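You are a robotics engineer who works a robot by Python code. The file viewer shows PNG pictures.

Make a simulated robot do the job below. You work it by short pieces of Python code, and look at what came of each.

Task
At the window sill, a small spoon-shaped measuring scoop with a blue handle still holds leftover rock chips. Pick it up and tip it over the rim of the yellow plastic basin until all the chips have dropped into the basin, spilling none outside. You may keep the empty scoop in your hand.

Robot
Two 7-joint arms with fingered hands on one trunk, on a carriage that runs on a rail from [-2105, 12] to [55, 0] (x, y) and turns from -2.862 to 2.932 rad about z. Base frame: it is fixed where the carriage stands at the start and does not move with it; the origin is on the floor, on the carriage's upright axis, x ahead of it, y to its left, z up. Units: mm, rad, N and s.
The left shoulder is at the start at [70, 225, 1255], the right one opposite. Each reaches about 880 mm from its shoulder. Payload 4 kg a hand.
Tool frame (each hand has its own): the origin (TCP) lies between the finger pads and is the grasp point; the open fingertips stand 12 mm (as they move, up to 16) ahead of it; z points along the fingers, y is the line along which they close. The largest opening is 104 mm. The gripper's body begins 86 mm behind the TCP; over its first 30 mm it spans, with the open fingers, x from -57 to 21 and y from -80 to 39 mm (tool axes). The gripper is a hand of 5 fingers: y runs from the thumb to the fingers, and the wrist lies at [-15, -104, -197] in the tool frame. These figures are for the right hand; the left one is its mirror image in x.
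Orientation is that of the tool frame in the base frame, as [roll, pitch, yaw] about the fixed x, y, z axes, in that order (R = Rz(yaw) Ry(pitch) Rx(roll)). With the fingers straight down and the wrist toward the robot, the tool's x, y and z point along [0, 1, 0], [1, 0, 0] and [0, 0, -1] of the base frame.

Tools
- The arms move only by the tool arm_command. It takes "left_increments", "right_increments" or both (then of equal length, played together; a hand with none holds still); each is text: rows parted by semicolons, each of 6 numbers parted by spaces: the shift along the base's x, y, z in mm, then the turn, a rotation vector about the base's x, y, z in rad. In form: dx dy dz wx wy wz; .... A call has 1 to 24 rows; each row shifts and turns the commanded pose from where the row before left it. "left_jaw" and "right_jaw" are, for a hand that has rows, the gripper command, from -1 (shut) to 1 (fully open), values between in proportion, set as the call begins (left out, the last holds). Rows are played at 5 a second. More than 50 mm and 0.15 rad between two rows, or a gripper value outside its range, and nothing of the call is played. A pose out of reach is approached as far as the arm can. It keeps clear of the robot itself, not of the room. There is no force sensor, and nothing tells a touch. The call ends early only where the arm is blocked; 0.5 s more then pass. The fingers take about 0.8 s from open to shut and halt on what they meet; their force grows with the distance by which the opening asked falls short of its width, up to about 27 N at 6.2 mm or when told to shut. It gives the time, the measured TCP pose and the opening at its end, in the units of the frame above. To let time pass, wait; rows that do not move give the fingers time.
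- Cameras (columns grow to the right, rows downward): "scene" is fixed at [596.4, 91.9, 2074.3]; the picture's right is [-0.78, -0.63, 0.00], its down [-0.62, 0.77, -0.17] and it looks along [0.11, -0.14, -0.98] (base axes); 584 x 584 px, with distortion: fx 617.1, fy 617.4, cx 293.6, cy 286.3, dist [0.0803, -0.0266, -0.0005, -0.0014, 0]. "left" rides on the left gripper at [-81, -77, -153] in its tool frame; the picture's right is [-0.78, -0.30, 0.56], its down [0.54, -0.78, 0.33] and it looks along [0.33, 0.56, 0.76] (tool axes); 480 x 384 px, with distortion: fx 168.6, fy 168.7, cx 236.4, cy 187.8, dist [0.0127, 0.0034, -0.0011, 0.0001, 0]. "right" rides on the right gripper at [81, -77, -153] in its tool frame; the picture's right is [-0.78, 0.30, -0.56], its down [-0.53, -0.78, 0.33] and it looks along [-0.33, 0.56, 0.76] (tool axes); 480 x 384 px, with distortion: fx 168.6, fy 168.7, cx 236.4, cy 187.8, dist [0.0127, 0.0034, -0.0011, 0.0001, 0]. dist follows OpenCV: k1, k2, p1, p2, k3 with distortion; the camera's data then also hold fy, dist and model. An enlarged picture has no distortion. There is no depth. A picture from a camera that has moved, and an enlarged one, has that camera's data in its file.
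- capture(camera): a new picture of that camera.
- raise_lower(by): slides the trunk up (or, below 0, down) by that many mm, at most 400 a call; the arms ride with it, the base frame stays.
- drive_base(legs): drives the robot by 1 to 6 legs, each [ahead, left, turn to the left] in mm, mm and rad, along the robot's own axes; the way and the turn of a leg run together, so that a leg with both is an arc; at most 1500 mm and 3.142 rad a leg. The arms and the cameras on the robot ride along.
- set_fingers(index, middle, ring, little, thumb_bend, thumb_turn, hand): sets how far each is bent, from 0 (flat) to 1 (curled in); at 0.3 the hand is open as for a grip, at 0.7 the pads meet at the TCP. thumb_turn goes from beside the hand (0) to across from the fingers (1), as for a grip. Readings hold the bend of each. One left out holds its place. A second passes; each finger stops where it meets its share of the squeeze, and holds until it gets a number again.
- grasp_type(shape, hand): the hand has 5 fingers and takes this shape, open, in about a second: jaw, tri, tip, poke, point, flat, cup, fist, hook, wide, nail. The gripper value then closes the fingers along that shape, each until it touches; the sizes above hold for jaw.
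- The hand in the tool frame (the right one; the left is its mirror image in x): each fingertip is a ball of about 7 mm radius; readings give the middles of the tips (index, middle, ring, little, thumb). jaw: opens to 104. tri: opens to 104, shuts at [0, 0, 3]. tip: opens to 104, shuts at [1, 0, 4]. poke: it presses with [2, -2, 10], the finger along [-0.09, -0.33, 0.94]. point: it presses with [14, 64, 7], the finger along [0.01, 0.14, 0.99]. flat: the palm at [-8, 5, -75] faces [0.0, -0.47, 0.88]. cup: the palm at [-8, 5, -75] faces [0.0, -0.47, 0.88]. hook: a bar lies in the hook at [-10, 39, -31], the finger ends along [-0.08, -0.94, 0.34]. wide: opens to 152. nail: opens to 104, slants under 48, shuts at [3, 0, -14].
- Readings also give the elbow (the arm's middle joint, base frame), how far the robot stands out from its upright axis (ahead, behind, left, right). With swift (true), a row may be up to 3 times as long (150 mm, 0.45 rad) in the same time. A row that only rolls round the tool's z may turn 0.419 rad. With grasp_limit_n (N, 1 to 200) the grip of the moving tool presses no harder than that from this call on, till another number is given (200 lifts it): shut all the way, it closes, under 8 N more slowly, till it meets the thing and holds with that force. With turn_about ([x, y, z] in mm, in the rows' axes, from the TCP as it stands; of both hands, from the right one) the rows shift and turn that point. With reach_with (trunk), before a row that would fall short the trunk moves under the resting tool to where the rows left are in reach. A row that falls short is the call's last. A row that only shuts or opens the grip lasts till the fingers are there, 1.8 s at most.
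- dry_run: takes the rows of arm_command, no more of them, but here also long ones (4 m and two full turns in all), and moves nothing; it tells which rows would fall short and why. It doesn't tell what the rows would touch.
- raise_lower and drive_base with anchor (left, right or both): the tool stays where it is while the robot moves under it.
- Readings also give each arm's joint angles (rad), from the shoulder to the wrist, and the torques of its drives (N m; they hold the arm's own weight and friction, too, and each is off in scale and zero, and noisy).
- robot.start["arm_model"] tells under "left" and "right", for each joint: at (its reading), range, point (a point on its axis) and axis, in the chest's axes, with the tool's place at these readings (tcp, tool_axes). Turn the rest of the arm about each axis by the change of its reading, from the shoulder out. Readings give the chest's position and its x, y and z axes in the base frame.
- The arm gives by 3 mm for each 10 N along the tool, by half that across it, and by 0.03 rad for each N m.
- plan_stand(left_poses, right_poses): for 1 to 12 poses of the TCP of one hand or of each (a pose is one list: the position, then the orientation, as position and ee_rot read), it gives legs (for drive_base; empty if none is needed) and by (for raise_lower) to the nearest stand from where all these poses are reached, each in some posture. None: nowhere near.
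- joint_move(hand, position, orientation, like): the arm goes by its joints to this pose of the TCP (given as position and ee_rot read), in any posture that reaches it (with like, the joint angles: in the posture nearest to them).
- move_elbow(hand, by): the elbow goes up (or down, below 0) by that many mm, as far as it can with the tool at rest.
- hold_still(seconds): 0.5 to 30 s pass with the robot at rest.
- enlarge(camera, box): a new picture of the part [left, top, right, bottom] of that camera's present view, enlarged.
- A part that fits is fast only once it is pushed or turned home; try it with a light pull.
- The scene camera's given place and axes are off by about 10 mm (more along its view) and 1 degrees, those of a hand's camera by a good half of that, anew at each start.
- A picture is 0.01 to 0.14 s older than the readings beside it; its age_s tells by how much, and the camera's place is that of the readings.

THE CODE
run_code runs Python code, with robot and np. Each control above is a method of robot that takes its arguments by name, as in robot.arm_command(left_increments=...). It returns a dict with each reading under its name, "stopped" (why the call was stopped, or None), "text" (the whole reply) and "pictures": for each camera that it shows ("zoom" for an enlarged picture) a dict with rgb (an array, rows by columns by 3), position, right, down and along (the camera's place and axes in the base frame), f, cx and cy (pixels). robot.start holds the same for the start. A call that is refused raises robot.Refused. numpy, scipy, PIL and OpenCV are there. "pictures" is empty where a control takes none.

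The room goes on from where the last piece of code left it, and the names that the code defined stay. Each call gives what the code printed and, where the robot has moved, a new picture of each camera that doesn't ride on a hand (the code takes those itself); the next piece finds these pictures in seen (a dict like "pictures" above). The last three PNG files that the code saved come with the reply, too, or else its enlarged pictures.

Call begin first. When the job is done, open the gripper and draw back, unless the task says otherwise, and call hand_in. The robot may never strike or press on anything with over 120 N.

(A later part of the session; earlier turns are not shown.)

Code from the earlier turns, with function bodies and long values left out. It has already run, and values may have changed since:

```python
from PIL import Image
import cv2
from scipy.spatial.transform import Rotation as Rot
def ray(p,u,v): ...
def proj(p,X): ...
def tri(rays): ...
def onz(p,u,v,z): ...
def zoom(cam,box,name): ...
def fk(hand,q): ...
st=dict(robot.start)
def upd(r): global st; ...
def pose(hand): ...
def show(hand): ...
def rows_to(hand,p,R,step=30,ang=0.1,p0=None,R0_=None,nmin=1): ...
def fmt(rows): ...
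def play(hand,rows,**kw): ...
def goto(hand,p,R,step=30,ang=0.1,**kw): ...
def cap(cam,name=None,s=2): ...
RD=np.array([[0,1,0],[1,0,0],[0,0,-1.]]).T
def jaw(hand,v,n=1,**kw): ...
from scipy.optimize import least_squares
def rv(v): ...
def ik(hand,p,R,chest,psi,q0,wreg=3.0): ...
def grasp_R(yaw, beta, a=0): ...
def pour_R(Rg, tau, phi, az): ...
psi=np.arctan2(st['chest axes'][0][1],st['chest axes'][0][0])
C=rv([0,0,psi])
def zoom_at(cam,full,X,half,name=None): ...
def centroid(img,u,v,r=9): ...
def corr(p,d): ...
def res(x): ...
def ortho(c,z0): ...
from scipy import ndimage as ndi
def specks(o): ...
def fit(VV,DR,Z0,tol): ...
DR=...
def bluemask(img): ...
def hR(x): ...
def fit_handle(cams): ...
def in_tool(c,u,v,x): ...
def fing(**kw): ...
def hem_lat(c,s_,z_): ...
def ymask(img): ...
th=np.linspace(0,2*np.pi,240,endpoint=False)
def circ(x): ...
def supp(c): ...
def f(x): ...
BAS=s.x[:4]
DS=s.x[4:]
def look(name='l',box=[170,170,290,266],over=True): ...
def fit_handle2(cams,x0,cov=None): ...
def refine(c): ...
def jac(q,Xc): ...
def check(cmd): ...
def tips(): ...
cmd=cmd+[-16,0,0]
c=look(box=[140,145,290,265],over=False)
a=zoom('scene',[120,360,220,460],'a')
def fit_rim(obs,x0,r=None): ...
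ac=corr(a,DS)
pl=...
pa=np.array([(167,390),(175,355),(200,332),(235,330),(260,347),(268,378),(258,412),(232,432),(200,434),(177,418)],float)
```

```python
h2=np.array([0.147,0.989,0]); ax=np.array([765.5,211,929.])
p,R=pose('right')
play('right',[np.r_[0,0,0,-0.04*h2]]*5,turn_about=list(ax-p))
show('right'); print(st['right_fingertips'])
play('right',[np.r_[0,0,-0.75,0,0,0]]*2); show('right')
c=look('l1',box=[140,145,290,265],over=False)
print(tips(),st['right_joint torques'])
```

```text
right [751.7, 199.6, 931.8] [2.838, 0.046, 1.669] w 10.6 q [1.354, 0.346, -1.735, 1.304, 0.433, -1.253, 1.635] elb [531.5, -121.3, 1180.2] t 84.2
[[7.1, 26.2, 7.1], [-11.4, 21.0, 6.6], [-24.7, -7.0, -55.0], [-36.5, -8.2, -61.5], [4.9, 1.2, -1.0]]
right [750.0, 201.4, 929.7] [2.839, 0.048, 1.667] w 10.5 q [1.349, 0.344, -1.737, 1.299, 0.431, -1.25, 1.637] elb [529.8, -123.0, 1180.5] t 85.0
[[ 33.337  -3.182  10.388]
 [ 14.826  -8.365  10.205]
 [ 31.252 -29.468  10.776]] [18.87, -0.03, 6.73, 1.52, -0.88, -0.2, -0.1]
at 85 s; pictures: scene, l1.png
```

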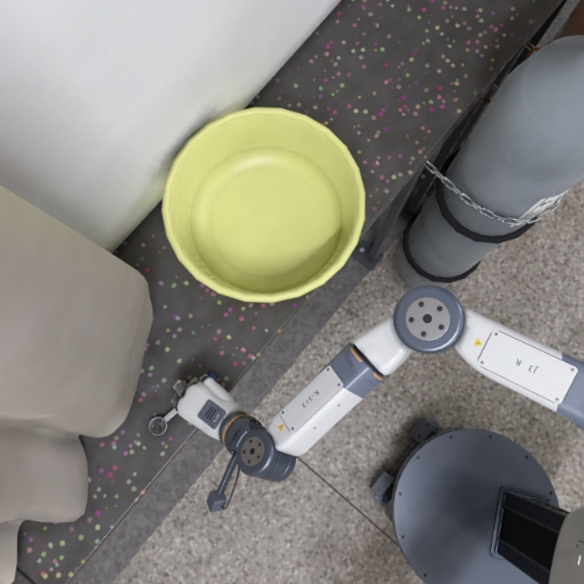

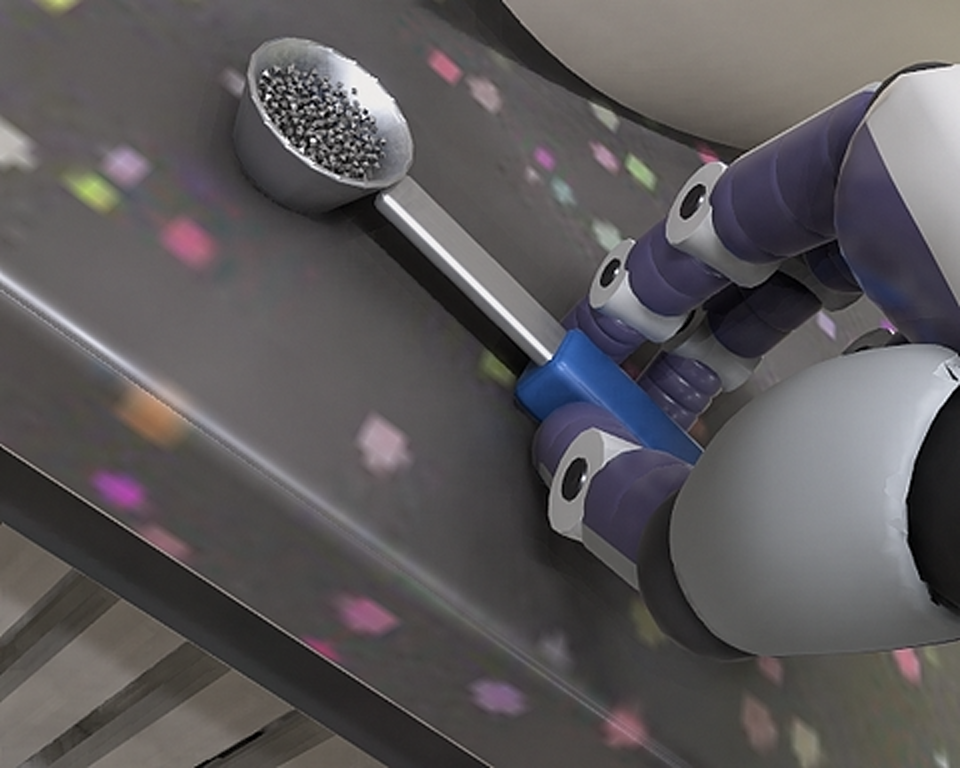

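```python
fing(index=.52,middle=.54,thumb_bend=.745)
fing(index=.49,middle=.49,thumb_bend=.73)
c=look('l1',box=[140,145,290,265],over=False)
play('right',[np.r_[-0.7,0,2,0,0,0]]*2+[np.r_[0,0,4,0,0,0]]*3+[np.r_[0,0,10,0,0,0]]*2)
c=look('l2',box=[140,145,290,265],over=False)
```

```text
{'index': 0.52, 'middle': 0.54, 'thumb_bend': 0.745} [0.51, 0.54, 0.95, 0.96, 0.76, 0.99] [[7.8, 28.2, 7.1], [-12.1, 26.2, 7.2], [6.9, 1.2, -0.7]] 12.8
{'index': 0.49, 'middle': 0.49, 'thumb_bend': 0.73} [0.49, 0.49, 0.95, 0.96, 0.8, 0.99] [[7.3, 30.9, 7.0], [-12.5, 33.3, 6.6], [6.9, 0.7, -1.9]] 17.0
at 91 s; pictures: scene, l1.png, l2.png
```

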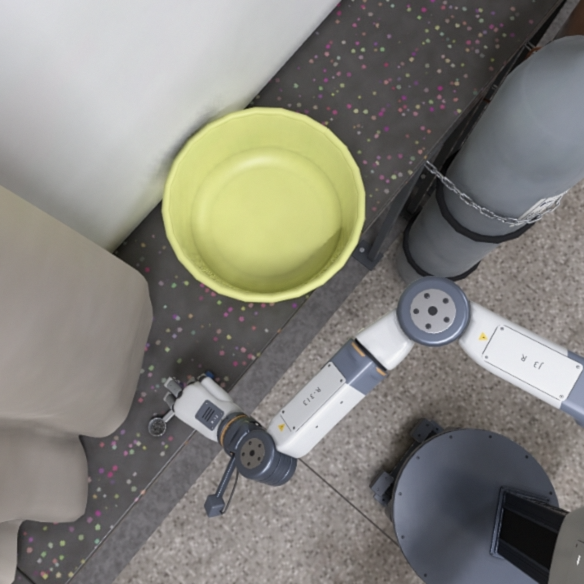

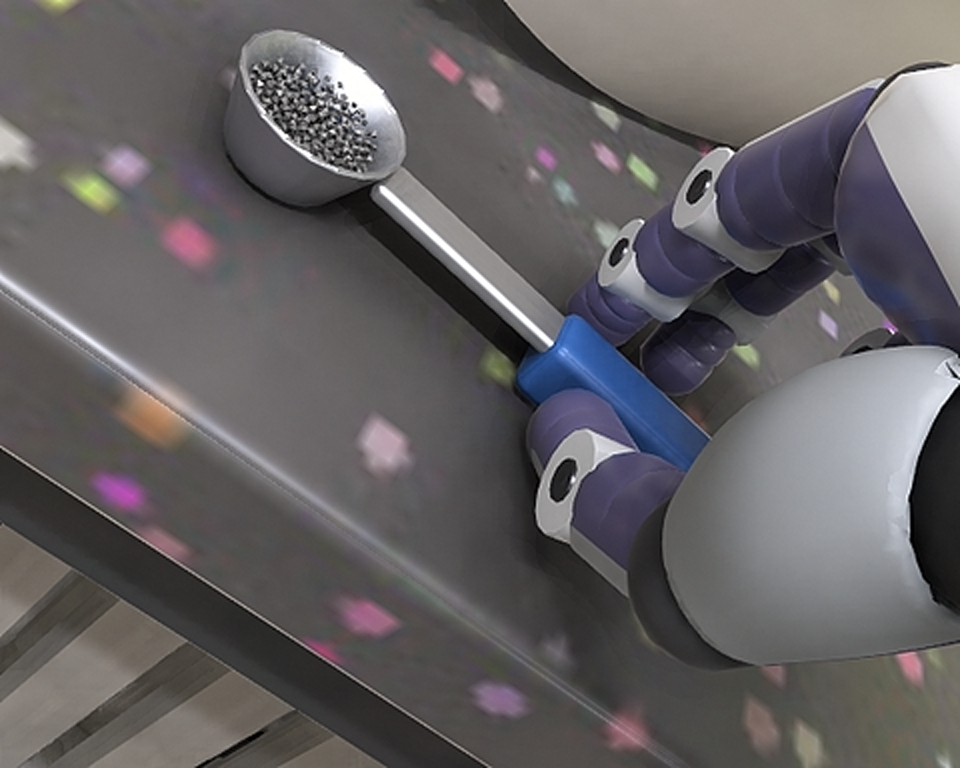

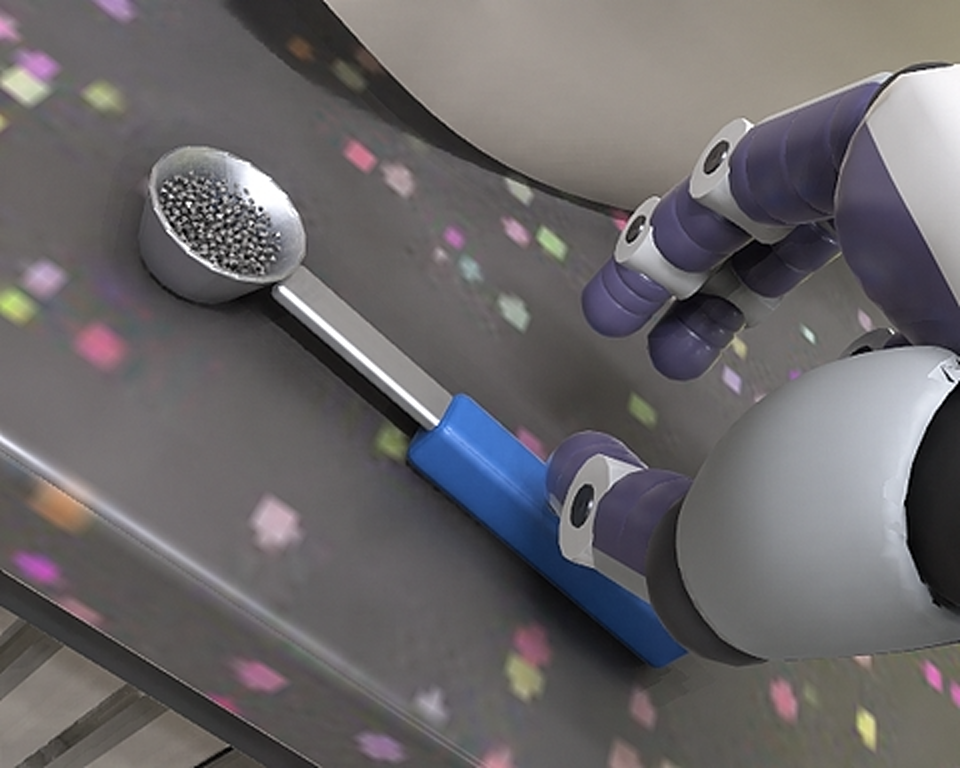

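```python
XC=np.array([765,210,927.])
V3=[]
for p_,R_ in [([710,150,1040],grasp_R(0.0,0.25)),([700,110,1080],grasp_R(0.35,0.2))]:
    goto('right',p_,R_,step=20,ang=0.08)
    f_=cap('right'); V3.append(refine(corr(zoom_at('right',f_,XC,110),DR)))
Image.fromarray(np.hstack([v['rgb'] for v in V3])).save('v.png')
upd(robot.grasp_type(shape='tri',hand='right')); jaw('right',-0.5,n=2)
a=zoom('scene',[120,340,240,460],'a')
fit_handle2([corr(a,DS)],[760,180,927,-0.1,0])
H=fit_handle2(V3,[760,180,927,-0.1,0])
```

```text
right [709.9, 150.1, 1039.7] [2.89, 0.003, 1.57] w 21.9 q [1.529, 0.534, -1.641, 1.674, 0.628, -1.531, 1.644] elb [547.2, -185.1, 1235.5] t 95.9
12 [ 0.242  0.025 -0.004] [ 0.027  0.022 -0.019] 4.9
right [699.4, 108.3, 1079.8] [2.941, -0.003, 1.924] w 21.9 q [1.58, 0.799, -1.588, 1.857, 0.77, -1.248, 1.293] elb [528.5, -270.6, 1259.5] t 98.2
12 [ 0.697 -0.478  0.192] [0.081 0.067 0.04 ] 1.7
tri -0.5 w 24.4 [0.63, 0.63, 0.96, 0.97, 0.61, 1.0] [[9.4, 16.9, 3.1], [-9.5, 17.8, 3.1], [-24.7, -6.5, -55.8], [-36.8, -8.0, -62.7], [-0.1, -15.1, 0.9]]
[764.944 182.639 927.307  -0.082   0.001] 0.11885501292341102
[764.094 182.542 927.541  -0.086   0.   ] 0.25487687465943465
at 102 s; pictures: scene, v.png, a.png
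```

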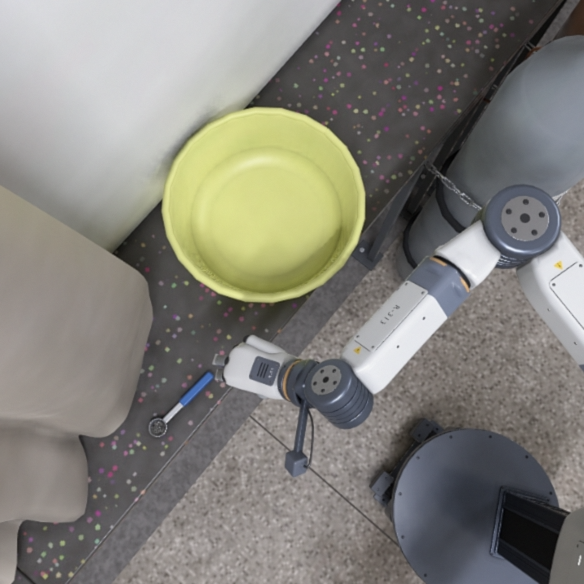

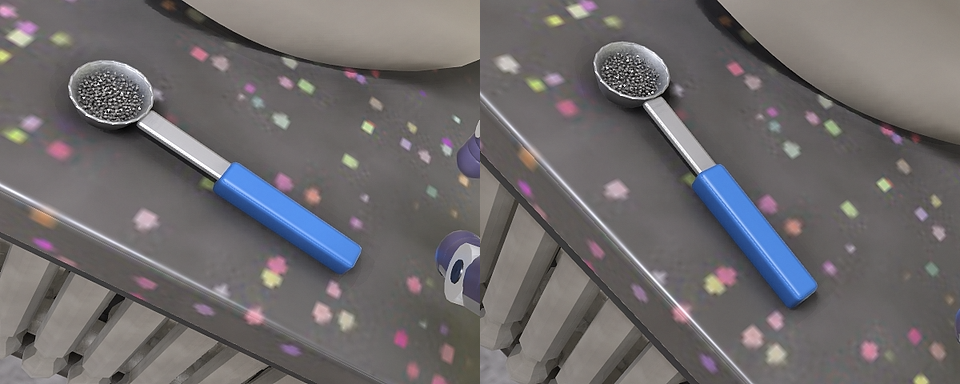

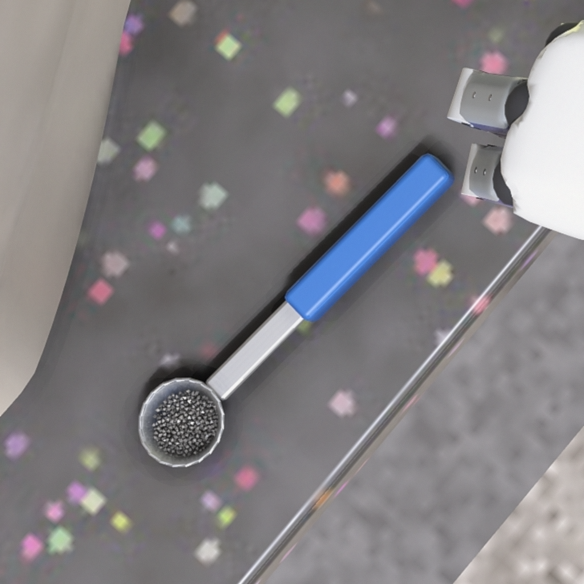

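```python
H[0]=764.3;H[3]=-0.085
hdir=np.array([-np.sin(H[3]),np.cos(H[3]),0]); ndir=np.array([np.cos(H[3]),np.sin(H[3]),0]); HC=H[:3].copy()
Rg=grasp_R(H[3],0.02)
PG=HC+10*hdir; PG[2]=932.3
goto('right',PG-20*ndir+[0,0,80],Rg,step=20,ang=0.06)
cmd=PG-6*ndir+[0,0,22]
goto('right',cmd,Rg,step=10); e0,t0=check(cmd); ok=np.linalg.norm(e0)<3
for d in [3*ndir,3*ndir,[0,0,-7],[0,0,-6],[0,0,-4],[0,0,-3]]:
    if not ok: break
    play('right',[np.r_[d,0,0,0]]); cmd=cmd+d
    e,t=check(cmd)
    if np.linalg.norm(e-e0)>3.3 or np.abs(t0-t)[[0,1,4]].max()>2.4: print('touch?'); ok=False
c=look(box=[150,155,290,267])
```

```text
right [746.5, 194.3, 1012.8] [3.124, -0.002, 1.49] w 25.8 q [1.487, 0.333, -1.578, 1.21, 0.846, -1.419, 1.478] elb [538.1, -115.3, 1228.7] t 108.1
right [759.1, 193.5, 955.5] [3.115, 0.003, 1.481] w 25.8 q [1.393, 0.297, -1.607, 1.101, 0.778, -1.314, 1.492] elb [533.3, -106.3, 1202.5] t 109.8
err [-0.1  0.5  1.2] rot [-0.004 -0.006 -0.005] tips y [ 19.9  19.3 -21.2] z [4.2 3.3 2.6] tq [19.33, 0.02, 6.47, 1.17, -0.73, 0.13, -0.07]
err [-0.9 -0.4  0.1] rot [-0.002 -0.006 -0.005] tips y [ 19.9  19.3 -21.2] z [4.2 3.3 2.6] tq [18.74, -0.43, 6.91, 1.02, -0.57, 0.1, -0.21]
err [ 0.4 -0.2  1.1] rot [-0.003 -0.004 -0.005] tips y [ 19.9  19.3 -21.2] z [4.2 3.3 2.6] tq [19.81, -0.02, 6.73, 1.08, -0.59, 0.04, -0.17]
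err [-1.2  0.3 -0.3] rot [-0.003 -0.004 -0.005] tips y [ 19.9  19.3 -21.2] z [4.2 3.3 2.6] tq [19.31, 0.05, 6.36, 1.63, -0.63, 0.0, -0.12]
err [-0.7 -0.2  0.1] rot [-0.003 -0.004 -0.005] tips y [ 19.9  19.3 -21.2] z [4.2 3.3 2.6] tq [19.3, -0.44, 5.9, 0.92, -0.64, 0.06, -0.13]
err [ 0.6 -0.3  0.4] rot [-0.003 -0.006 -0.005] tips y [ 19.9  19.3 -21.2] z [4.2 3.3 2.6] tq [18.78, -0.07, 6.38, 1.4, -0.72, 0.12, -0.08]
err [-0.2 -0.1  0.3] rot [-0.003 -0.006 -0.005] tips y [ 19.9  19.3 -21.2] z [4.2 3.3 2.6] tq [18.87, 0.26, 5.9, 1.25, -0.67, 0.03, -0.19]
tip s,l,h [19.2 19.8 10.9]
tip s,l,h [ 0.6 19.1 11.8]
tip s,l,h [ 10.5 -21.4  11.4]
at 114 s; pictures: scene, l.png
```

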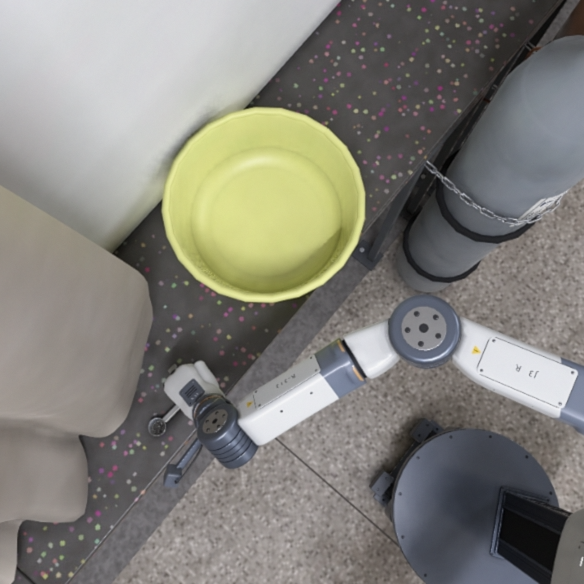

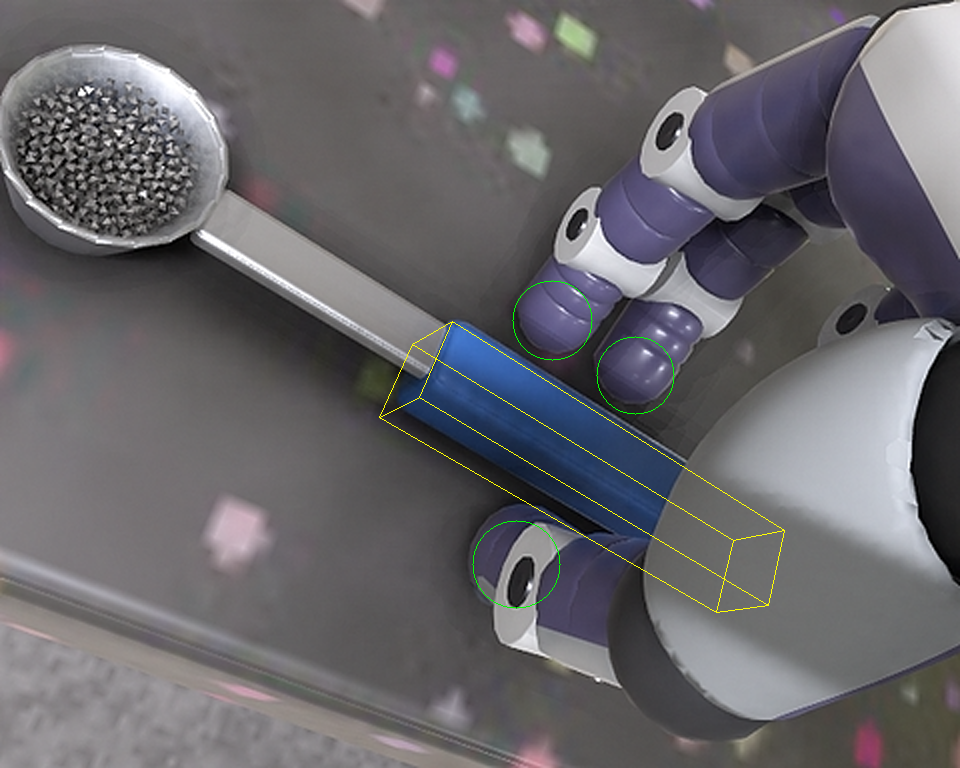

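```python
play('right',[np.r_[0.6*ndir+[0,0,-2],0,0,0]]); cmd=cmd+0.6*ndir+[0,0,-2]; check(cmd); print(tips())
jaw('right',-1,n=1,grasp_limit_n=7)
upd(robot.hold_still(seconds=1.0)); check(cmd); print(st['right_grip_width'],st['right_bend'])
c=look(box=[140,150,290,270])
```

```text
err [0.3 1.8 1.5] rot [-0.003 -0.006 -0.005] tips y [ 19.9  19.3 -21.2] z [4.2 3.3 2.6] tq [19.21, 0.48, 5.85, 1.9, -0.68, 0.08, -0.03]
[[ 21.156  20.745  10.112]
 [  2.561  20.032  11.033]
 [ 12.455 -20.425  10.636]]
tri -1 w 9.6 [0.66, 0.67, 0.98, 0.99, 0.66, 1.0] [[8.1, 11.6, 4.2], [-7.1, 12.7, 3.7], [-24.8, -7.1, -60.6], [-35.9, -8.9, -65.9], [0.7, -12.7, 3.0]]
err [0.2 1.7 1.4] rot [-0.003 -0.006 -0.005] tips y [ 11.6   9.7 -12.7] z [4.2 3.5 3. ] tq [19.14, 0.36, 6.56, 1.61, -0.47, -0.04, -0.11]
8.9 [0.66, 0.67, 1.0, 1.0, 0.66, 1.0]
tip s,l,h [19.8 12.4  9.8]
tip s,l,h [ 3.2 10.4 10.5]
tip s,l,h [ 12.5 -12.   10.4]
at 121 s; pictures: scene, l.png
```

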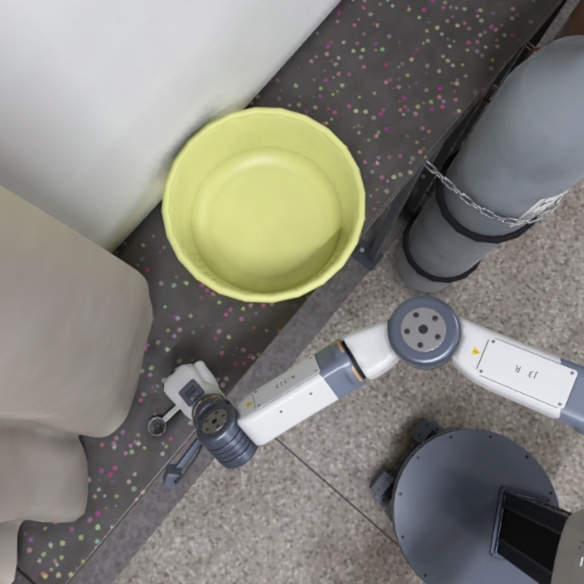

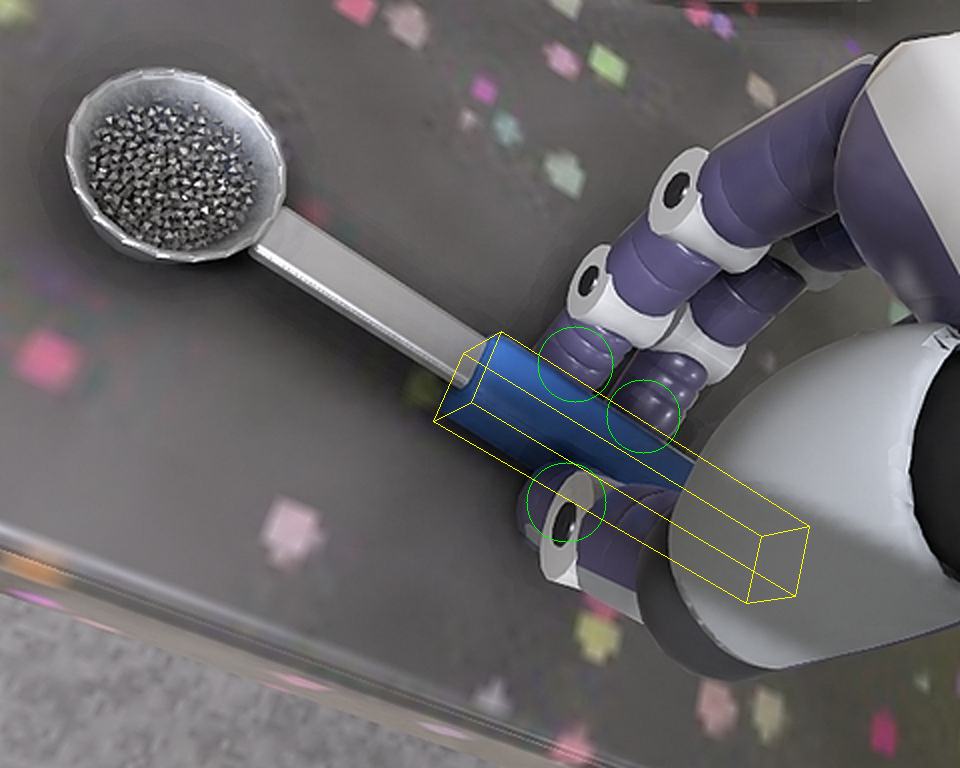

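```python
def bowl_img():
    return robot.enlarge(camera='right',box=[140,150,290,270])['pictures']['zoom']
b0=bowl_img()
play('right',[np.r_[0,0,2,0,0,0]]*6); cmd=cmd+[0,0,12]; check(cmd); print(st['right_grip_width'])
b1=bowl_img()
upd(robot.hold_still(seconds=3)); check(cmd); print(st['right_grip_width'])
b2=bowl_img()
Image.fromarray(np.hstack([b0['rgb'],b1['rgb'],b2['rgb']])).save('v.png')
def cen(b):
    m=bluemask(b['rgb']); return np.round(ndi.center_of_mass(m),1),m.sum()
print([cen(b) for b in (b0,b1,b2)])
def shift(b,ref=b0,box=(30,30,150,135)):
    g=lambda im:cv2.cvtColor(im,cv2.COLOR_RGB2GRAY).astype(np.float32)
    T=g(ref['rgb'])[box[1]+10:box[3]-10,box[0]+10:box[2]-10]; m=cv2.matchTemplate(g(b['rgb']),T,cv2.TM_CCOEFF_NORMED)
    _,v,_,l=cv2.minMaxLoc(m); return l[0]-box[0]-10,l[1]-box[1]-10,round(v,2)
print(shift(b1),shift(b2))
```

```text
err [-0.4  0.9  0.3] rot [-0.003 -0.006 -0.005] tips y [ 11.6   9.7 -12.7] z [4.2 3.5 3. ] tq [19.79, 0.1, 6.27, 1.93, -0.53, -0.01, -0.13]
8.8
err [-0.3  1.   0.3] rot [-0.003 -0.006 -0.005] tips y [ 11.4   9.7 -14.1] z [3.4 3.5 3. ] tq [19.48, 0.39, 6.27, 2.12, -0.71, 0.08, -0.16]
9.7
[(array([203.1, 272.2]), np.int64(3107)), (array([202.1, 267.9]), np.int64(3146)), (array([208.9, 275.3]), np.int64(3775))]
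(1, -1, 0.88) (-3, 6, 0.79)
at 125 s; pictures: scene, v.png
```

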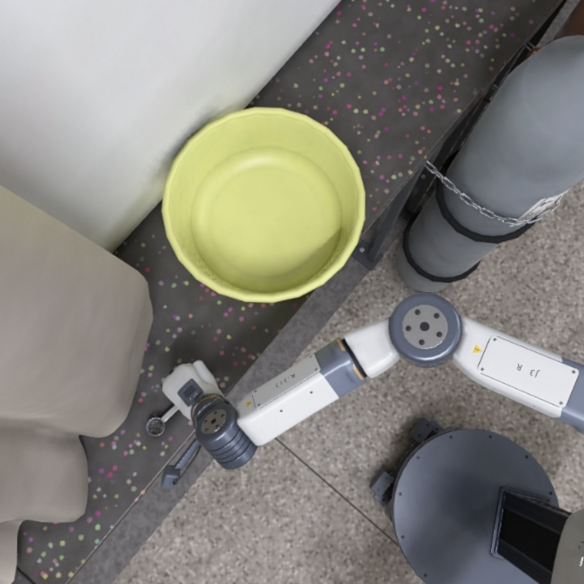

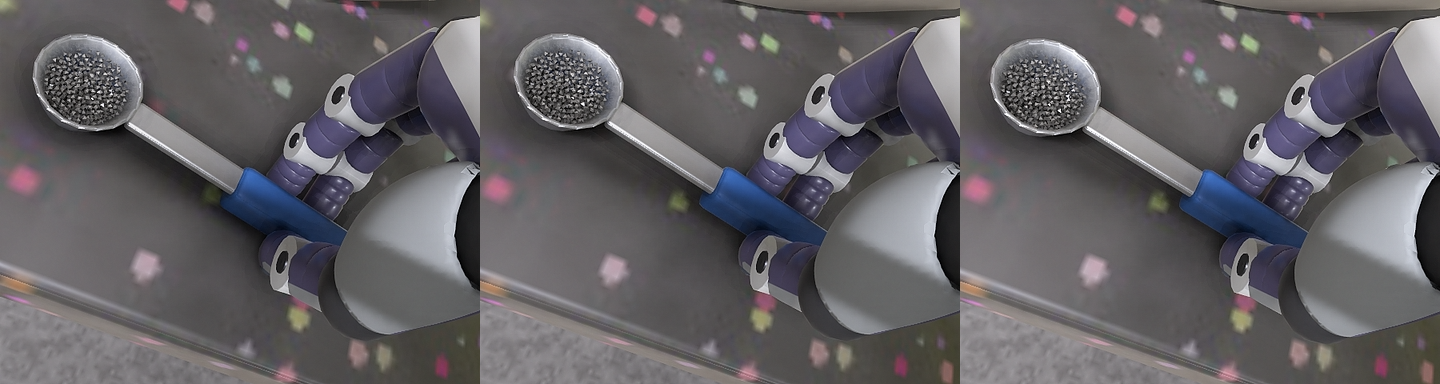

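```python
B=[]
for i in range(3):
    upd(robot.hold_still(seconds=3)); b=bowl_img(); B.append(b)
    print(st['clock'],st['right_grip_width'],np.array(st['right_fingertips'])[[0,1,4]].tolist(),shift(b))
Image.fromarray(np.hstack([b['rgb'] for b in B])).save('v.png')
```

```text
128.4 8.2 [[7.6, 11.4, 3.4], [-8.5, 9.7, 3.5], [0.7, -14.1, 3.0]] (-4, 7, 0.76)
131.4 8.2 [[7.6, 11.4, 3.4], [-8.5, 9.7, 3.5], [0.7, -14.1, 3.0]] (-4, 7, 0.76)
134.4 8.6 [[8.9, 11.8, 4.3], [-8.5, 9.7, 3.5], [-0.1, -12.7, 3.5]] (-6, 9, 0.67)
at 134 s; pictures: scene, v.png
```

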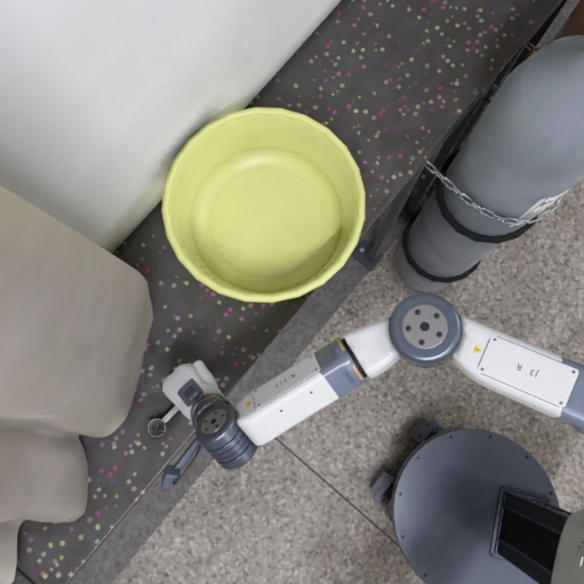

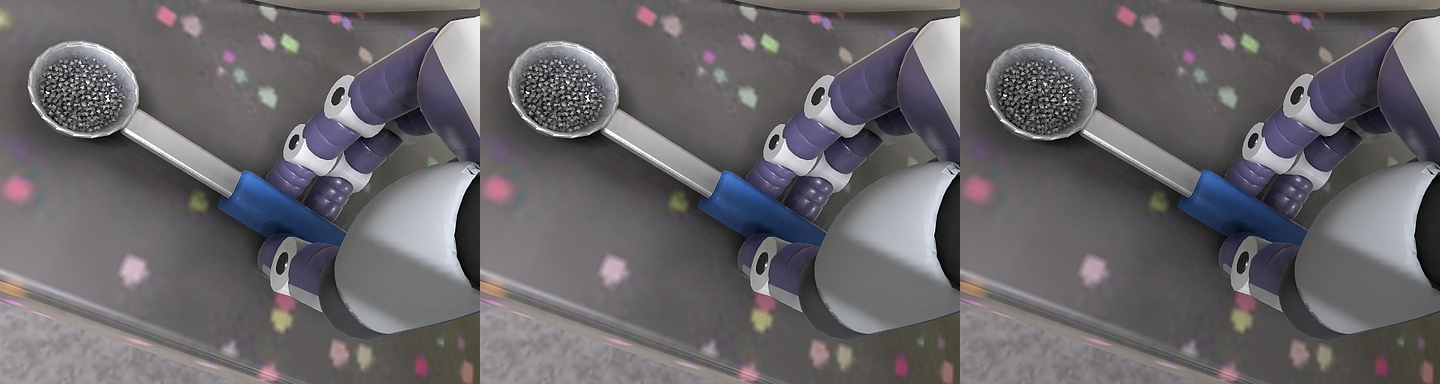

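```python
p,R=pose('right')
a=zoom('scene',[125,390,195,460],'a'); ac=corr(a,DS); c=corr(B[-1],DR)
pl=np.array([(986,85),(994,58),(1015,46),(1045,45),(1075,58),(1094,85),(1096,108),(1082,130),(1055,140),(1025,135),(1000,117)],float)-[960,0]
x=fit_rim([(c,pl)],[772,275,946,0,0],r=16.17)
bowl_t=R.T@(x[:3]-p); n_t=R.T@rv([x[3],x[4],0])[:,2]; print(bowl_t,n_t)
bowl_t=np.array([82.,-2,-1.5])
SPHS=np.array([(0,20,0,15),(0,38,-30,20),(-15,28,-75,25),(10,28,-75,18),(-45,20,-70,18),(0,-35,-15,15),(0,-45,-55,25),(-18,-20,-105,55),(-15,-71,-153,45),(-15,-104,-197,60),(81,-77,-153,35),(35,-75,-153,25),(82,0,5,20),(-40,0,5,12)],float)
ring=np.vstack([circ([BAS[0],BAS[1],z_,r_]) for z_,r_ in [(1035,172),(1000,160),(960,148),(930,135),(925,70)]])
def clear(p,R,P):
    S=np.vstack([np.c_[p+SPHS[:,:3]@R.T,SPHS[:,3]],[np.r_[P[5]+(P[3]-P[5])*t,52] for t in np.linspace(0,1,8)]])
    d=(np.linalg.norm(S[:,None,:3]-ring[None],axis=2).min(1)-S[:,3]-6)
    cyl=(np.hypot(S[:,0]-550,S[:,1]+590)-115-S[:,3]).min()
    return round(d.min()),int(d.argmin()),round(cyl),round((1050-S[:,0]-S[:,3]).min())
Rl=grasp_R(0.1,0.0)
Rf=pour_R(Rl,np.radians(135),np.radians(55),-0.05)
w=Rot.from_matrix(Rf@Rl.T).as_rotvec(); print(w,np.linalg.norm(w))
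ch=np.array(st['chest position']); q=np.array(st['right_joint angles'])
BC=np.array([860,-140.])
def pour_pose(t):
    R=rv(w*t)@Rl; tau=np.degrees(np.arccos(-R[2,2]))
    z_=np.interp(tau,[0,40,80,100,120,135,150],[1040,1030,1030,1050,1105,1150,1200])
    return np.r_[BC,z_]-R@bowl_t,R,tau,z_
for t in np.linspace(0,1,13):
    p_,R_,tau,z_=pour_pose(t); q,e,m,P=ik('right',p_,R_,ch,psi,q); dn=R_.T@[0,0,-1]
    print(round(tau),'phi',round(np.degrees(np.arctan2(dn[1],dn[0]))),'z',round(z_),q.round(2),round(e,1),round(m,2),'tcp',p_.round(),'elb',P[3].round(),'wr',P[5].round(),clear(p_,R_,P))
```

```text
[772.05  275.696 942.805   0.026   0.087] 0.11813740767700533
[82.464 -0.791  1.61 ] [-0.02   0.115 -0.993]
[-2.547 -0.562  0.952] 2.776923989103147
0 phi 0 z 1040 [ 1.25  1.13 -1.16  1.19  1.14 -1.04  0.44] 0.0 0.97 tcp [ 870. -221. 1038.] elb [ 475. -376. 1218.] wr [ 768. -247. 1236.] (32, 13, 60, 122)
12 phi -4 z 1037 [ 1.29  1.08 -1.17  1.23  0.95 -1.12  0.38] 0.0 0.88 tcp [ 876. -219. 1053.] elb [ 484. -363. 1219.] wr [ 765. -211. 1247.] (39, 13, 70, 118)
25 phi -2 z 1034 [ 1.32  1.04 -1.21  1.27  0.79 -1.19  0.33] 0.0 0.82 tcp [ 881. -212. 1067.] elb [ 493. -349. 1222.] wr [ 759. -173. 1251.] (57, 13, 80, 116)
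37 phi 0 z 1031 [ 1.34  0.99 -1.25  1.31  0.62 -1.25  0.26] 0.0 0.75 tcp [ 884. -202. 1079.] elb [ 501. -335. 1221.] wr [ 750. -135. 1246.] (80, 13, 92, 116)
50 phi 3 z 1030 [ 1.33  0.94 -1.27  1.35  0.46 -1.31  0.18] 0.0 0.69 tcp [ 886. -188. 1091.] elb [ 507. -321. 1215.] wr [ 739. -100. 1235.] (60, 10, 105, 118)
62 phi 6 z 1030 [ 1.27  0.89 -1.24  1.39  0.27 -1.36  0.07] 0.0 0.64 tcp [ 886. -172. 1101.] elb [ 511. -307. 1201.] wr [ 725.  -68. 1217.] (35, 10, 119, 121)
74 phi 9 z 1030 [ 1.14  0.83 -1.09  1.42  0.03 -1.39 -0.12] 0.0 0.61 tcp [ 885. -154. 1107.] elb [ 509. -291. 1167.] wr [ 710.  -43. 1192.] (9, 10, 134, 127)
86 phi 13 z 1036 [ 0.78  0.55 -0.49  1.45 -0.44 -1.29 -0.6 ] 0.0 0.72 tcp [ 881. -135. 1115.] elb [ 475. -233. 1064.] wr [ 695.  -24. 1168.] (-11, 10, 198, 134)
97 phi 18 z 1047 [ 0.67  0.43 -0.34  1.48 -0.66 -1.14 -0.84] 0.0 0.83 tcp [ 877. -117. 1124.] elb [ 451. -205. 1028.] wr [ 680.  -13. 1145.] (-23, 10, 230, 142)
108 phi 24 z 1073 [ 0.63  0.43 -0.35  1.52 -0.74 -1.05 -0.99] 0.0 0.83 tcp [ 871. -100. 1144.] elb [ 442. -211. 1020.] wr [ 666.  -11. 1135.] (-21, 10, 227, 149)
119 phi 31 z 1101 [ 0.6   0.49 -0.39  1.58 -0.77 -0.97 -1.11] 0.0 0.89 tcp [ 864.  -86. 1163.] elb [ 438. -230. 1021.] wr [ 654.  -18. 1127.] (-12, 10, 210, 157)
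128 phi 41 z 1128 [ 0.58  0.58 -0.45  1.63 -0.77 -0.89 -1.21] 0.0 0.89 tcp [ 856.  -74. 1177.] elb [ 437. -260. 1028.] wr [ 644.  -33. 1119.] (-1, 10, 182, 164)
135 phi 55 z 1150 [ 0.57  0.7  -0.54  1.67 -0.77 -0.82 -1.27] 0.0 0.85 tcp [ 849.  -66. 1183.] elb [ 437. -298. 1046.] wr [ 638.  -55. 1110.] (11, 10, 146, 164)
at 134 s; pictures: a.png
```

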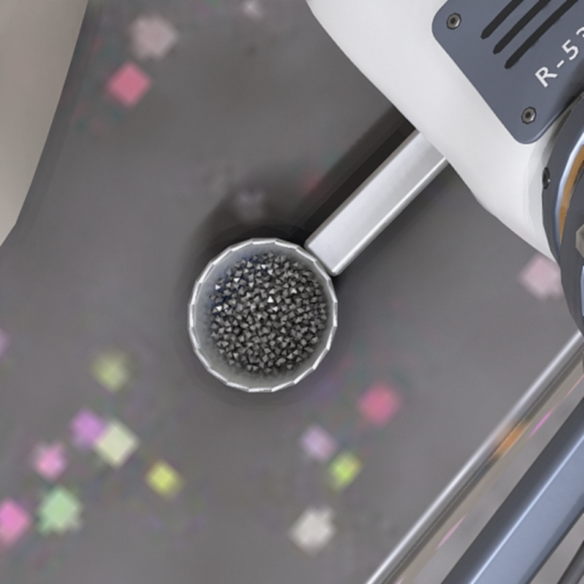

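```python
def make_path(phi,y0,y1,zs,BC,pw=1.0):
    def pp(tau):
        d=np.array([np.sin(phi),np.cos(phi),0])
        R=rv([0,0,y0+(y1-y0)*(tau/135)**pw])@rv(np.cross([0,0,1.],d)*np.radians(tau))@RD
        z_=np.interp(tau,[0,40,80,100,120,135,150],zs)
        return np.r_[BC,z_]-R@bowl_t,R
    return pp
def evalp(pp,q):
    for tau in [0,15,30,45,60,75,90,105,120,135]:
        p_,R_=pp(tau); q,e,m,P=ik('right',p_,R_,ch,psi,q)
        print(tau,'z',round((p_+R_@bowl_t)[2]),q.round(2),round(e,1),round(m,2),'tcp',p_.round(),'elb',P[3].round(),'wr',P[5].round(),clear(p_,R_,P))
qn=np.array(st['right_joint angles'])
for phi,y0,y1 in [(65,-0.1,2.1),(70,0.3,2.3)]:
    pp=make_path(np.radians(phi),y0,y1,[1040,1025,1025,1045,1095,1140,1190],np.array([850,-140.]))
    print(phi,y0,y1); evalp(pp,qn)
```

```text
65 -0.1 2.1
0 z 1040 [ 1.27  1.19 -1.23  1.37  1.01 -1.13  0.79] 0.0 0.88 tcp [ 844. -222. 1038.] elb [ 463. -391. 1225.] wr [ 738. -226. 1236.] (29, 13, 50, 148)
15 z 1034 [ 1.42  0.96 -1.27  0.94  1.2  -1.28  0.24] 0.0 0.72 tcp [ 864. -220. 1041.] elb [ 507. -327. 1235.] wr [ 809. -220. 1258.] (34, 13, 100, 115)
30 z 1029 [ 1.54  0.52 -1.12  0.15  1.   -1.37 -0.4 ] 4.2 0.11 tcp [ 885. -212. 1044.] elb [ 545. -182. 1262.] wr [ 865. -183. 1265.] (41, 13, 241, 83)
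45 z 1025 [ 1.54  0.43 -1.15  0.12  0.86 -1.42 -0.6 ] 37.3 0.09 tcp [ 904. -197. 1047.] elb [ 544. -150. 1260.] wr [ 864. -126. 1258.] (51, 13, 274, 57)
60 z 1025 [ 1.52  0.33 -1.21  0.12  0.71 -1.43 -0.78] 51.6 0.09 tcp [ 918. -176. 1053.] elb [ 540. -117. 1251.] wr [ 856.  -63. 1241.] (54, 2, 306, 49)
75 z 1025 [ 1.47  0.24 -1.22  0.12  0.48 -1.4  -0.93] 46.6 0.09 tcp [ 925. -151. 1056.] elb [ 532.  -85. 1234.] wr [ 841.   -2. 1209.] (38, 7, 338, 57)
90 z 1035 [ 1.41  0.15 -1.15  0.13  0.16 -1.35 -1.03] 24.4 0.09 tcp [ 923. -124. 1068.] elb [ 522.  -59. 1215.] wr [ 820.   49. 1172.] (14, 7, 364, 77)
105 z 1058 [ 1.24  0.26 -1.03  0.53 -0.23 -1.46 -1.11] 0.0 0.5 tcp [ 914.  -99. 1090.] elb [ 522.  -99. 1164.] wr [ 787.   79. 1136.] (0, 7, 324, 92)
120 z 1095 [ 0.9   0.29 -0.55  1.03 -0.84 -1.35 -1.4 ] 0.0 0.66 tcp [ 896.  -79. 1124.] elb [ 484. -137. 1070.] wr [ 727.   67. 1113.] (3, 7, 290, 117)
135 z 1140 [ 0.72  0.4  -0.51  1.32 -1.02 -1.12 -1.45] 0.0 0.8 tcp [ 875.  -66. 1164.] elb [ 457. -189. 1033.] wr [ 684.   29. 1096.] (5, 10, 245, 144)
70 0.3 2.3
0 z 1040 [ 1.23  1.1  -1.08  1.1   1.28 -1.02  0.11] 0.0 0.99 tcp [ 876. -218. 1038.] elb [ 479. -368. 1212.] wr [ 781. -263. 1236.] (36, 13, 66, 118)
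15 z 1034 [ 1.42  0.8  -1.13  0.58  1.29 -1.26 -0.37] 0.0 0.55 tcp [ 893. -210. 1040.] elb [ 528. -275. 1233.] wr [ 845. -233. 1257.] (41, 13, 149, 88)
30 z 1029 [ 1.54  0.51 -1.07  0.13  1.06 -1.33 -0.75] 22.4 0.09 tcp [ 908. -197. 1041.] elb [ 545. -177. 1261.] wr [ 865. -178. 1262.] (46, 13, 246, 63)
45 z 1025 [ 1.53  0.41 -1.13  0.12  0.9  -1.38 -0.9 ] 43.0 0.09 tcp [ 920. -179. 1042.] elb [ 543. -143. 1258.] wr [ 863. -114. 1255.] (52, 13, 280, 51)
60 z 1025 [ 1.51  0.31 -1.18  0.12  0.72 -1.38 -1.03] 46.2 0.09 tcp [ 927. -157. 1047.] elb [ 538. -109. 1248.] wr [ 853.  -49. 1236.] (46, 2, 314, 54)
75 z 1025 [ 1.46  0.22 -1.17  0.12  0.47 -1.35 -1.14] 33.1 0.09 tcp [ 928. -133. 1050.] elb [ 530.  -79. 1231.] wr [ 837.   11. 1203.] (28, 7, 344, 69)
90 z 1035 [ 1.4   0.14 -1.12  0.14  0.15 -1.3  -1.18] 6.4 0.1 tcp [ 922. -110. 1061.] elb [ 520.  -56. 1211.] wr [ 816.   59. 1165.] (4, 7, 368, 80)
105 z 1058 [ 1.1   0.31 -0.8   0.79 -0.38 -1.47 -1.32] 0.0 0.54 tcp [ 909.  -90. 1083.] elb [ 513. -127. 1124.] wr [ 763.   73. 1132.] (-8, 7, 297, 97)
120 z 1095 [ 0.83  0.32 -0.53  1.15 -0.8  -1.3  -1.53] 0.0 0.71 tcp [ 892.  -74. 1118.] elb [ 474. -154. 1054.] wr [ 710.   56. 1109.] (-4, 7, 275, 123)
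135 z 1140 [ 0.68  0.44 -0.52  1.38 -0.96 -1.09 -1.52] 0.0 0.84 tcp [ 871.  -63. 1160.] elb [ 453. -205. 1031.] wr [ 674.   18. 1093.] (7, 10, 230, 149)
at 134 s; pictures: none, as the robot has not moved
```

```python
from scipy.optimize import minimize
SH=ch+C@[70,-225,0]; BC=np.array([850,-140.])
def mk(tau,phi,yaw,z_):
    d=np.array([np.sin(phi),np.cos(phi),0]); R=rv([0,0,yaw])@rv(np.cross([0,0,1.],d)*np.radians(tau))@RD
    return np.r_[BC,z_]-R@bowl_t,R
def clr(p,R):
    S=p+SPHS[:,:3]@R.T; return (np.linalg.norm(S[:,None]-ring[None],axis=2).min(1)-SPHS[:,3]-6)
TAU=np.array([0,20,40,60,80,100,120,135.])
def cost(x):
    X=x.reshape(-1,3); o=[]; Rs=[]
    for tau,(phi,yaw,z_) in zip(TAU,X):
        p_,R_=mk(tau,phi,yaw,1000+100*z_); Rs.append(R_); W=p_+R_@[-15,-104,-197]
        o+=[np.maximum(0,30-clr(p_,R_)).max()*3,max(0,np.linalg.norm(W-SH)-615)*2,max(0,W[1]-(-20))*0.3,(z_*100-15)*(0.25 if 30<tau<125 else 0.1),max(0,0.15-z_)*300]
    o+=[25*np.linalg.norm(Rot.from_matrix(Rs[i+1]@Rs[i].T).as_rotvec()) for i in range(len(Rs)-1)]
    o+=list(25*np.diff(X[:,0]))+list(20*np.diff(X[:,1],2))+list(15*np.diff(X[:,2],2))
    return np.array(o)
x0=np.c_[np.linspace(.4,1.0,8),np.linspace(0,1.6,8),[.3,.3,.3,.3,.4,.7,1.2,1.6]].ravel()
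s=least_squares(cost,x0,max_nfev=80); PX=s.x.reshape(-1,3); print(np.c_[TAU,PX])
from scipy.interpolate import PchipInterpolator
sp=PchipInterpolator(TAU,PX)
def pp(tau):
    phi,yaw,z_=sp(tau); return mk(tau,phi,yaw,1000+100*z_)
evalp(pp,qn)
```

```text
[[  0.      0.466   0.516   0.195]
 [ 20.      0.462   0.72    0.168]
 [ 40.      0.545   0.975   0.15 ]
 [ 60.      0.65    1.271   0.15 ]
 [ 80.      0.783   1.609   0.279]
 [100.      0.94    1.974   0.706]
 [120.      1.085   2.266   1.214]
 [135.      1.159   2.448   1.638]]
0 z 1020 [ 1.18  0.98 -0.93  0.88  1.39 -1.04 -0.3 ] 0.0 0.84 tcp [ 892. -210. 1018.] elb [ 495. -337. 1194.] wr [ 809. -275. 1215.] (30, 13, 92, 100)
15 z 1017 [ 1.3   0.91 -1.05  0.86  1.22 -1.11 -0.4 ] 0.0 0.83 tcp [ 902. -201. 1035.] elb [ 511. -312. 1211.] wr [ 818. -225. 1241.] (45, 13, 113, 91)
30 z 1016 [ 1.36  0.86 -1.15  0.91  1.07 -1.15 -0.5 ] 0.0 0.86 tcp [ 909. -185. 1050.] elb [ 520. -295. 1220.] wr [ 814. -172. 1252.] (61, 13, 130, 89)
45 z 1015 [ 1.38  0.81 -1.23  1.    0.91 -1.18 -0.6 ] 0.0 0.83 tcp [ 913. -163. 1062.] elb [ 525. -280. 1222.] wr [ 801. -119. 1250.] (74, 12, 144, 93)
60 z 1015 [ 1.36  0.8  -1.26  1.13  0.72 -1.21 -0.7 ] 0.0 0.8 tcp [ 911. -137. 1070.] elb [ 526. -275. 1214.] wr [ 773.  -72. 1233.] (60, 10, 149, 95)
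75 z 1023 [ 1.3   0.8  -1.27  1.29  0.5  -1.24 -0.81] 0.0 0.77 tcp [ 903. -112. 1080.] elb [ 523. -276. 1199.] wr [ 737.  -37. 1210.] (37, 10, 148, 107)
90 z 1046 [ 1.2   0.81 -1.22  1.45  0.25 -1.27 -0.96] 0.0 0.73 tcp [ 889.  -90. 1098.] elb [ 516. -283. 1178.] wr [ 697.  -18. 1187.] (28, 10, 142, 127)
105 z 1082 [ 1.04  0.8  -1.07  1.57 -0.04 -1.28 -1.16] 0.0 0.73 tcp [ 874.  -74. 1126.] elb [ 502. -289. 1143.] wr [ 663.  -12. 1166.] (30, 10, 138, 149)
120 z 1121 [ 0.82  0.74 -0.83  1.62 -0.39 -1.2  -1.37] 0.0 0.81 tcp [ 862.  -66. 1154.] elb [ 479. -285. 1094.] wr [ 645.  -15. 1141.] (29, 10, 146, 161)
135 z 1164 [ 0.7   0.72 -0.71  1.64 -0.7  -1.03 -1.4 ] 0.0 0.88 tcp [ 851.  -61. 1187.] elb [ 460. -290. 1069.] wr [ 640.  -30. 1119.] (30, 10, 146, 169)
at 134 s; pictures: none, as the robot has not moved
```

```python
def ease(p0,R0_,p1,R1_,vmax=18,wmax=0.05):
    d=np.array(p1,float)-p0; w=Rot.from_matrix(R1_@R0_.T).as_rotvec()
    n=int(np.clip(np.ceil(1.57*max(np.linalg.norm(d)/vmax,np.linalg.norm(w)/wmax)),3,24))
    s_=np.diff((1-np.cos(np.linspace(0,np.pi,n+1)))/2); return [np.r_[d*k,w*k] for k in s_]
def path_rows(t0,t1,n):
    P=[pp(t) for t in np.linspace(t0,t1,n+1)]
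    return [np.r_[P[i+1][0]-P[i][0],Rot.from_matrix(P[i+1][1]@P[i][1].T).as_rotvec()] for i in range(n)]
p0_,R0_=pp(0)
WP=[(cmd,Rg),(np.array([750,185,1100.]),grasp_R(-0.05,0.06)),(np.array([765,-60,1100.]),grasp_R(0.25,0.08)),(np.r_[p0_[:2],1100],grasp_R(PX[0,1],0.06)),(p0_,R0_)]
rows=[np.r_[WP[i+1][0]-WP[i][0],Rot.from_matrix(WP[i+1][1]@WP[i][1].T).as_rotvec()] for i in range(4)]+path_rows(0,135,9)
t=robot.dry_run(right_increments=fmt(rows))['text']; print(t)
if t.startswith('every row'):
    for i in range(2):
        play('right',ease(*WP[i],*WP[i+1])); show('right'); b=bowl_img(); print(shift(b))
    Image.fromarray(b['rgb']).save('b.png')
```

```text
every row is in reach
right fingertips at the last pose, as now bent (base frame): [[863.0, -68.0, 1179.0], [861.0, -51.0, 1185.0], [802.0, -25.0, 1150.0], [797.0, -13.0, 1151.0], [843.0, -64.0, 1197.0]]
right [749.5, 185.2, 1101.3] [3.082, 0.004, 1.514] w 9.8 q [1.613, 0.374, -1.527, 1.271, 0.897, -1.515, 1.395] elb [541.2, -129.4, 1271.1] t 137.6
(-5, 7, 0.74)
right [764.3, -60.0, 1100.0] [3.063, 0.007, 1.814] w 9.3 q [1.55, 1.124, -1.454, 1.752, 1.021, -1.192, 0.909] elb [482.4, -374.2, 1257.5] t 142.4
(0, -1, 0.72)
at 142 s; pictures: scene, b.png
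```

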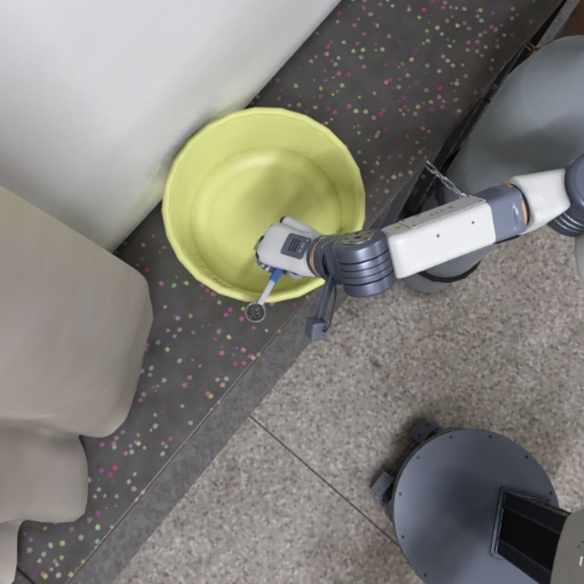

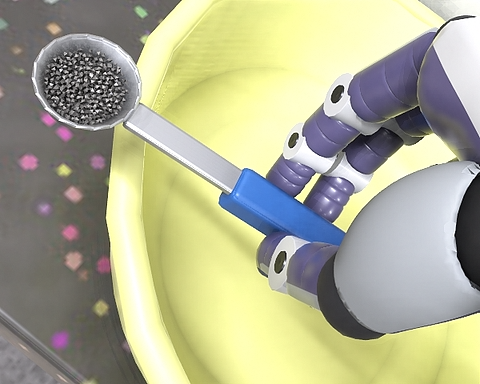

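```python
for i in (2,3):
    play('right',ease(*WP[i],*WP[i+1])); show('right'); b=bowl_img(); print(shift(b))
Image.fromarray(b['rgb']).save('b.png')
f_=cap('right','right')
```

```text
right [893.0, -208.0, 1100.3] [3.077, 0.001, 2.078] w 8.8 q [1.503, 1.082, -1.332, 0.97, 1.585, -1.002, -0.22] elb [490.8, -358.7, 1251.3] t 146.2
(2, -4, 0.43)
right [892.5, -209.7, 1018.4] [3.141, 0.005, 2.079] w 9.8 q [1.36, 1.031, -1.325, 0.892, 1.602, -0.923, -0.271] elb [495.3, -347.1, 1223.9] t 148.2
(-6, 10, 0.43)
at 148 s; pictures: scene, b.png, right.png
```

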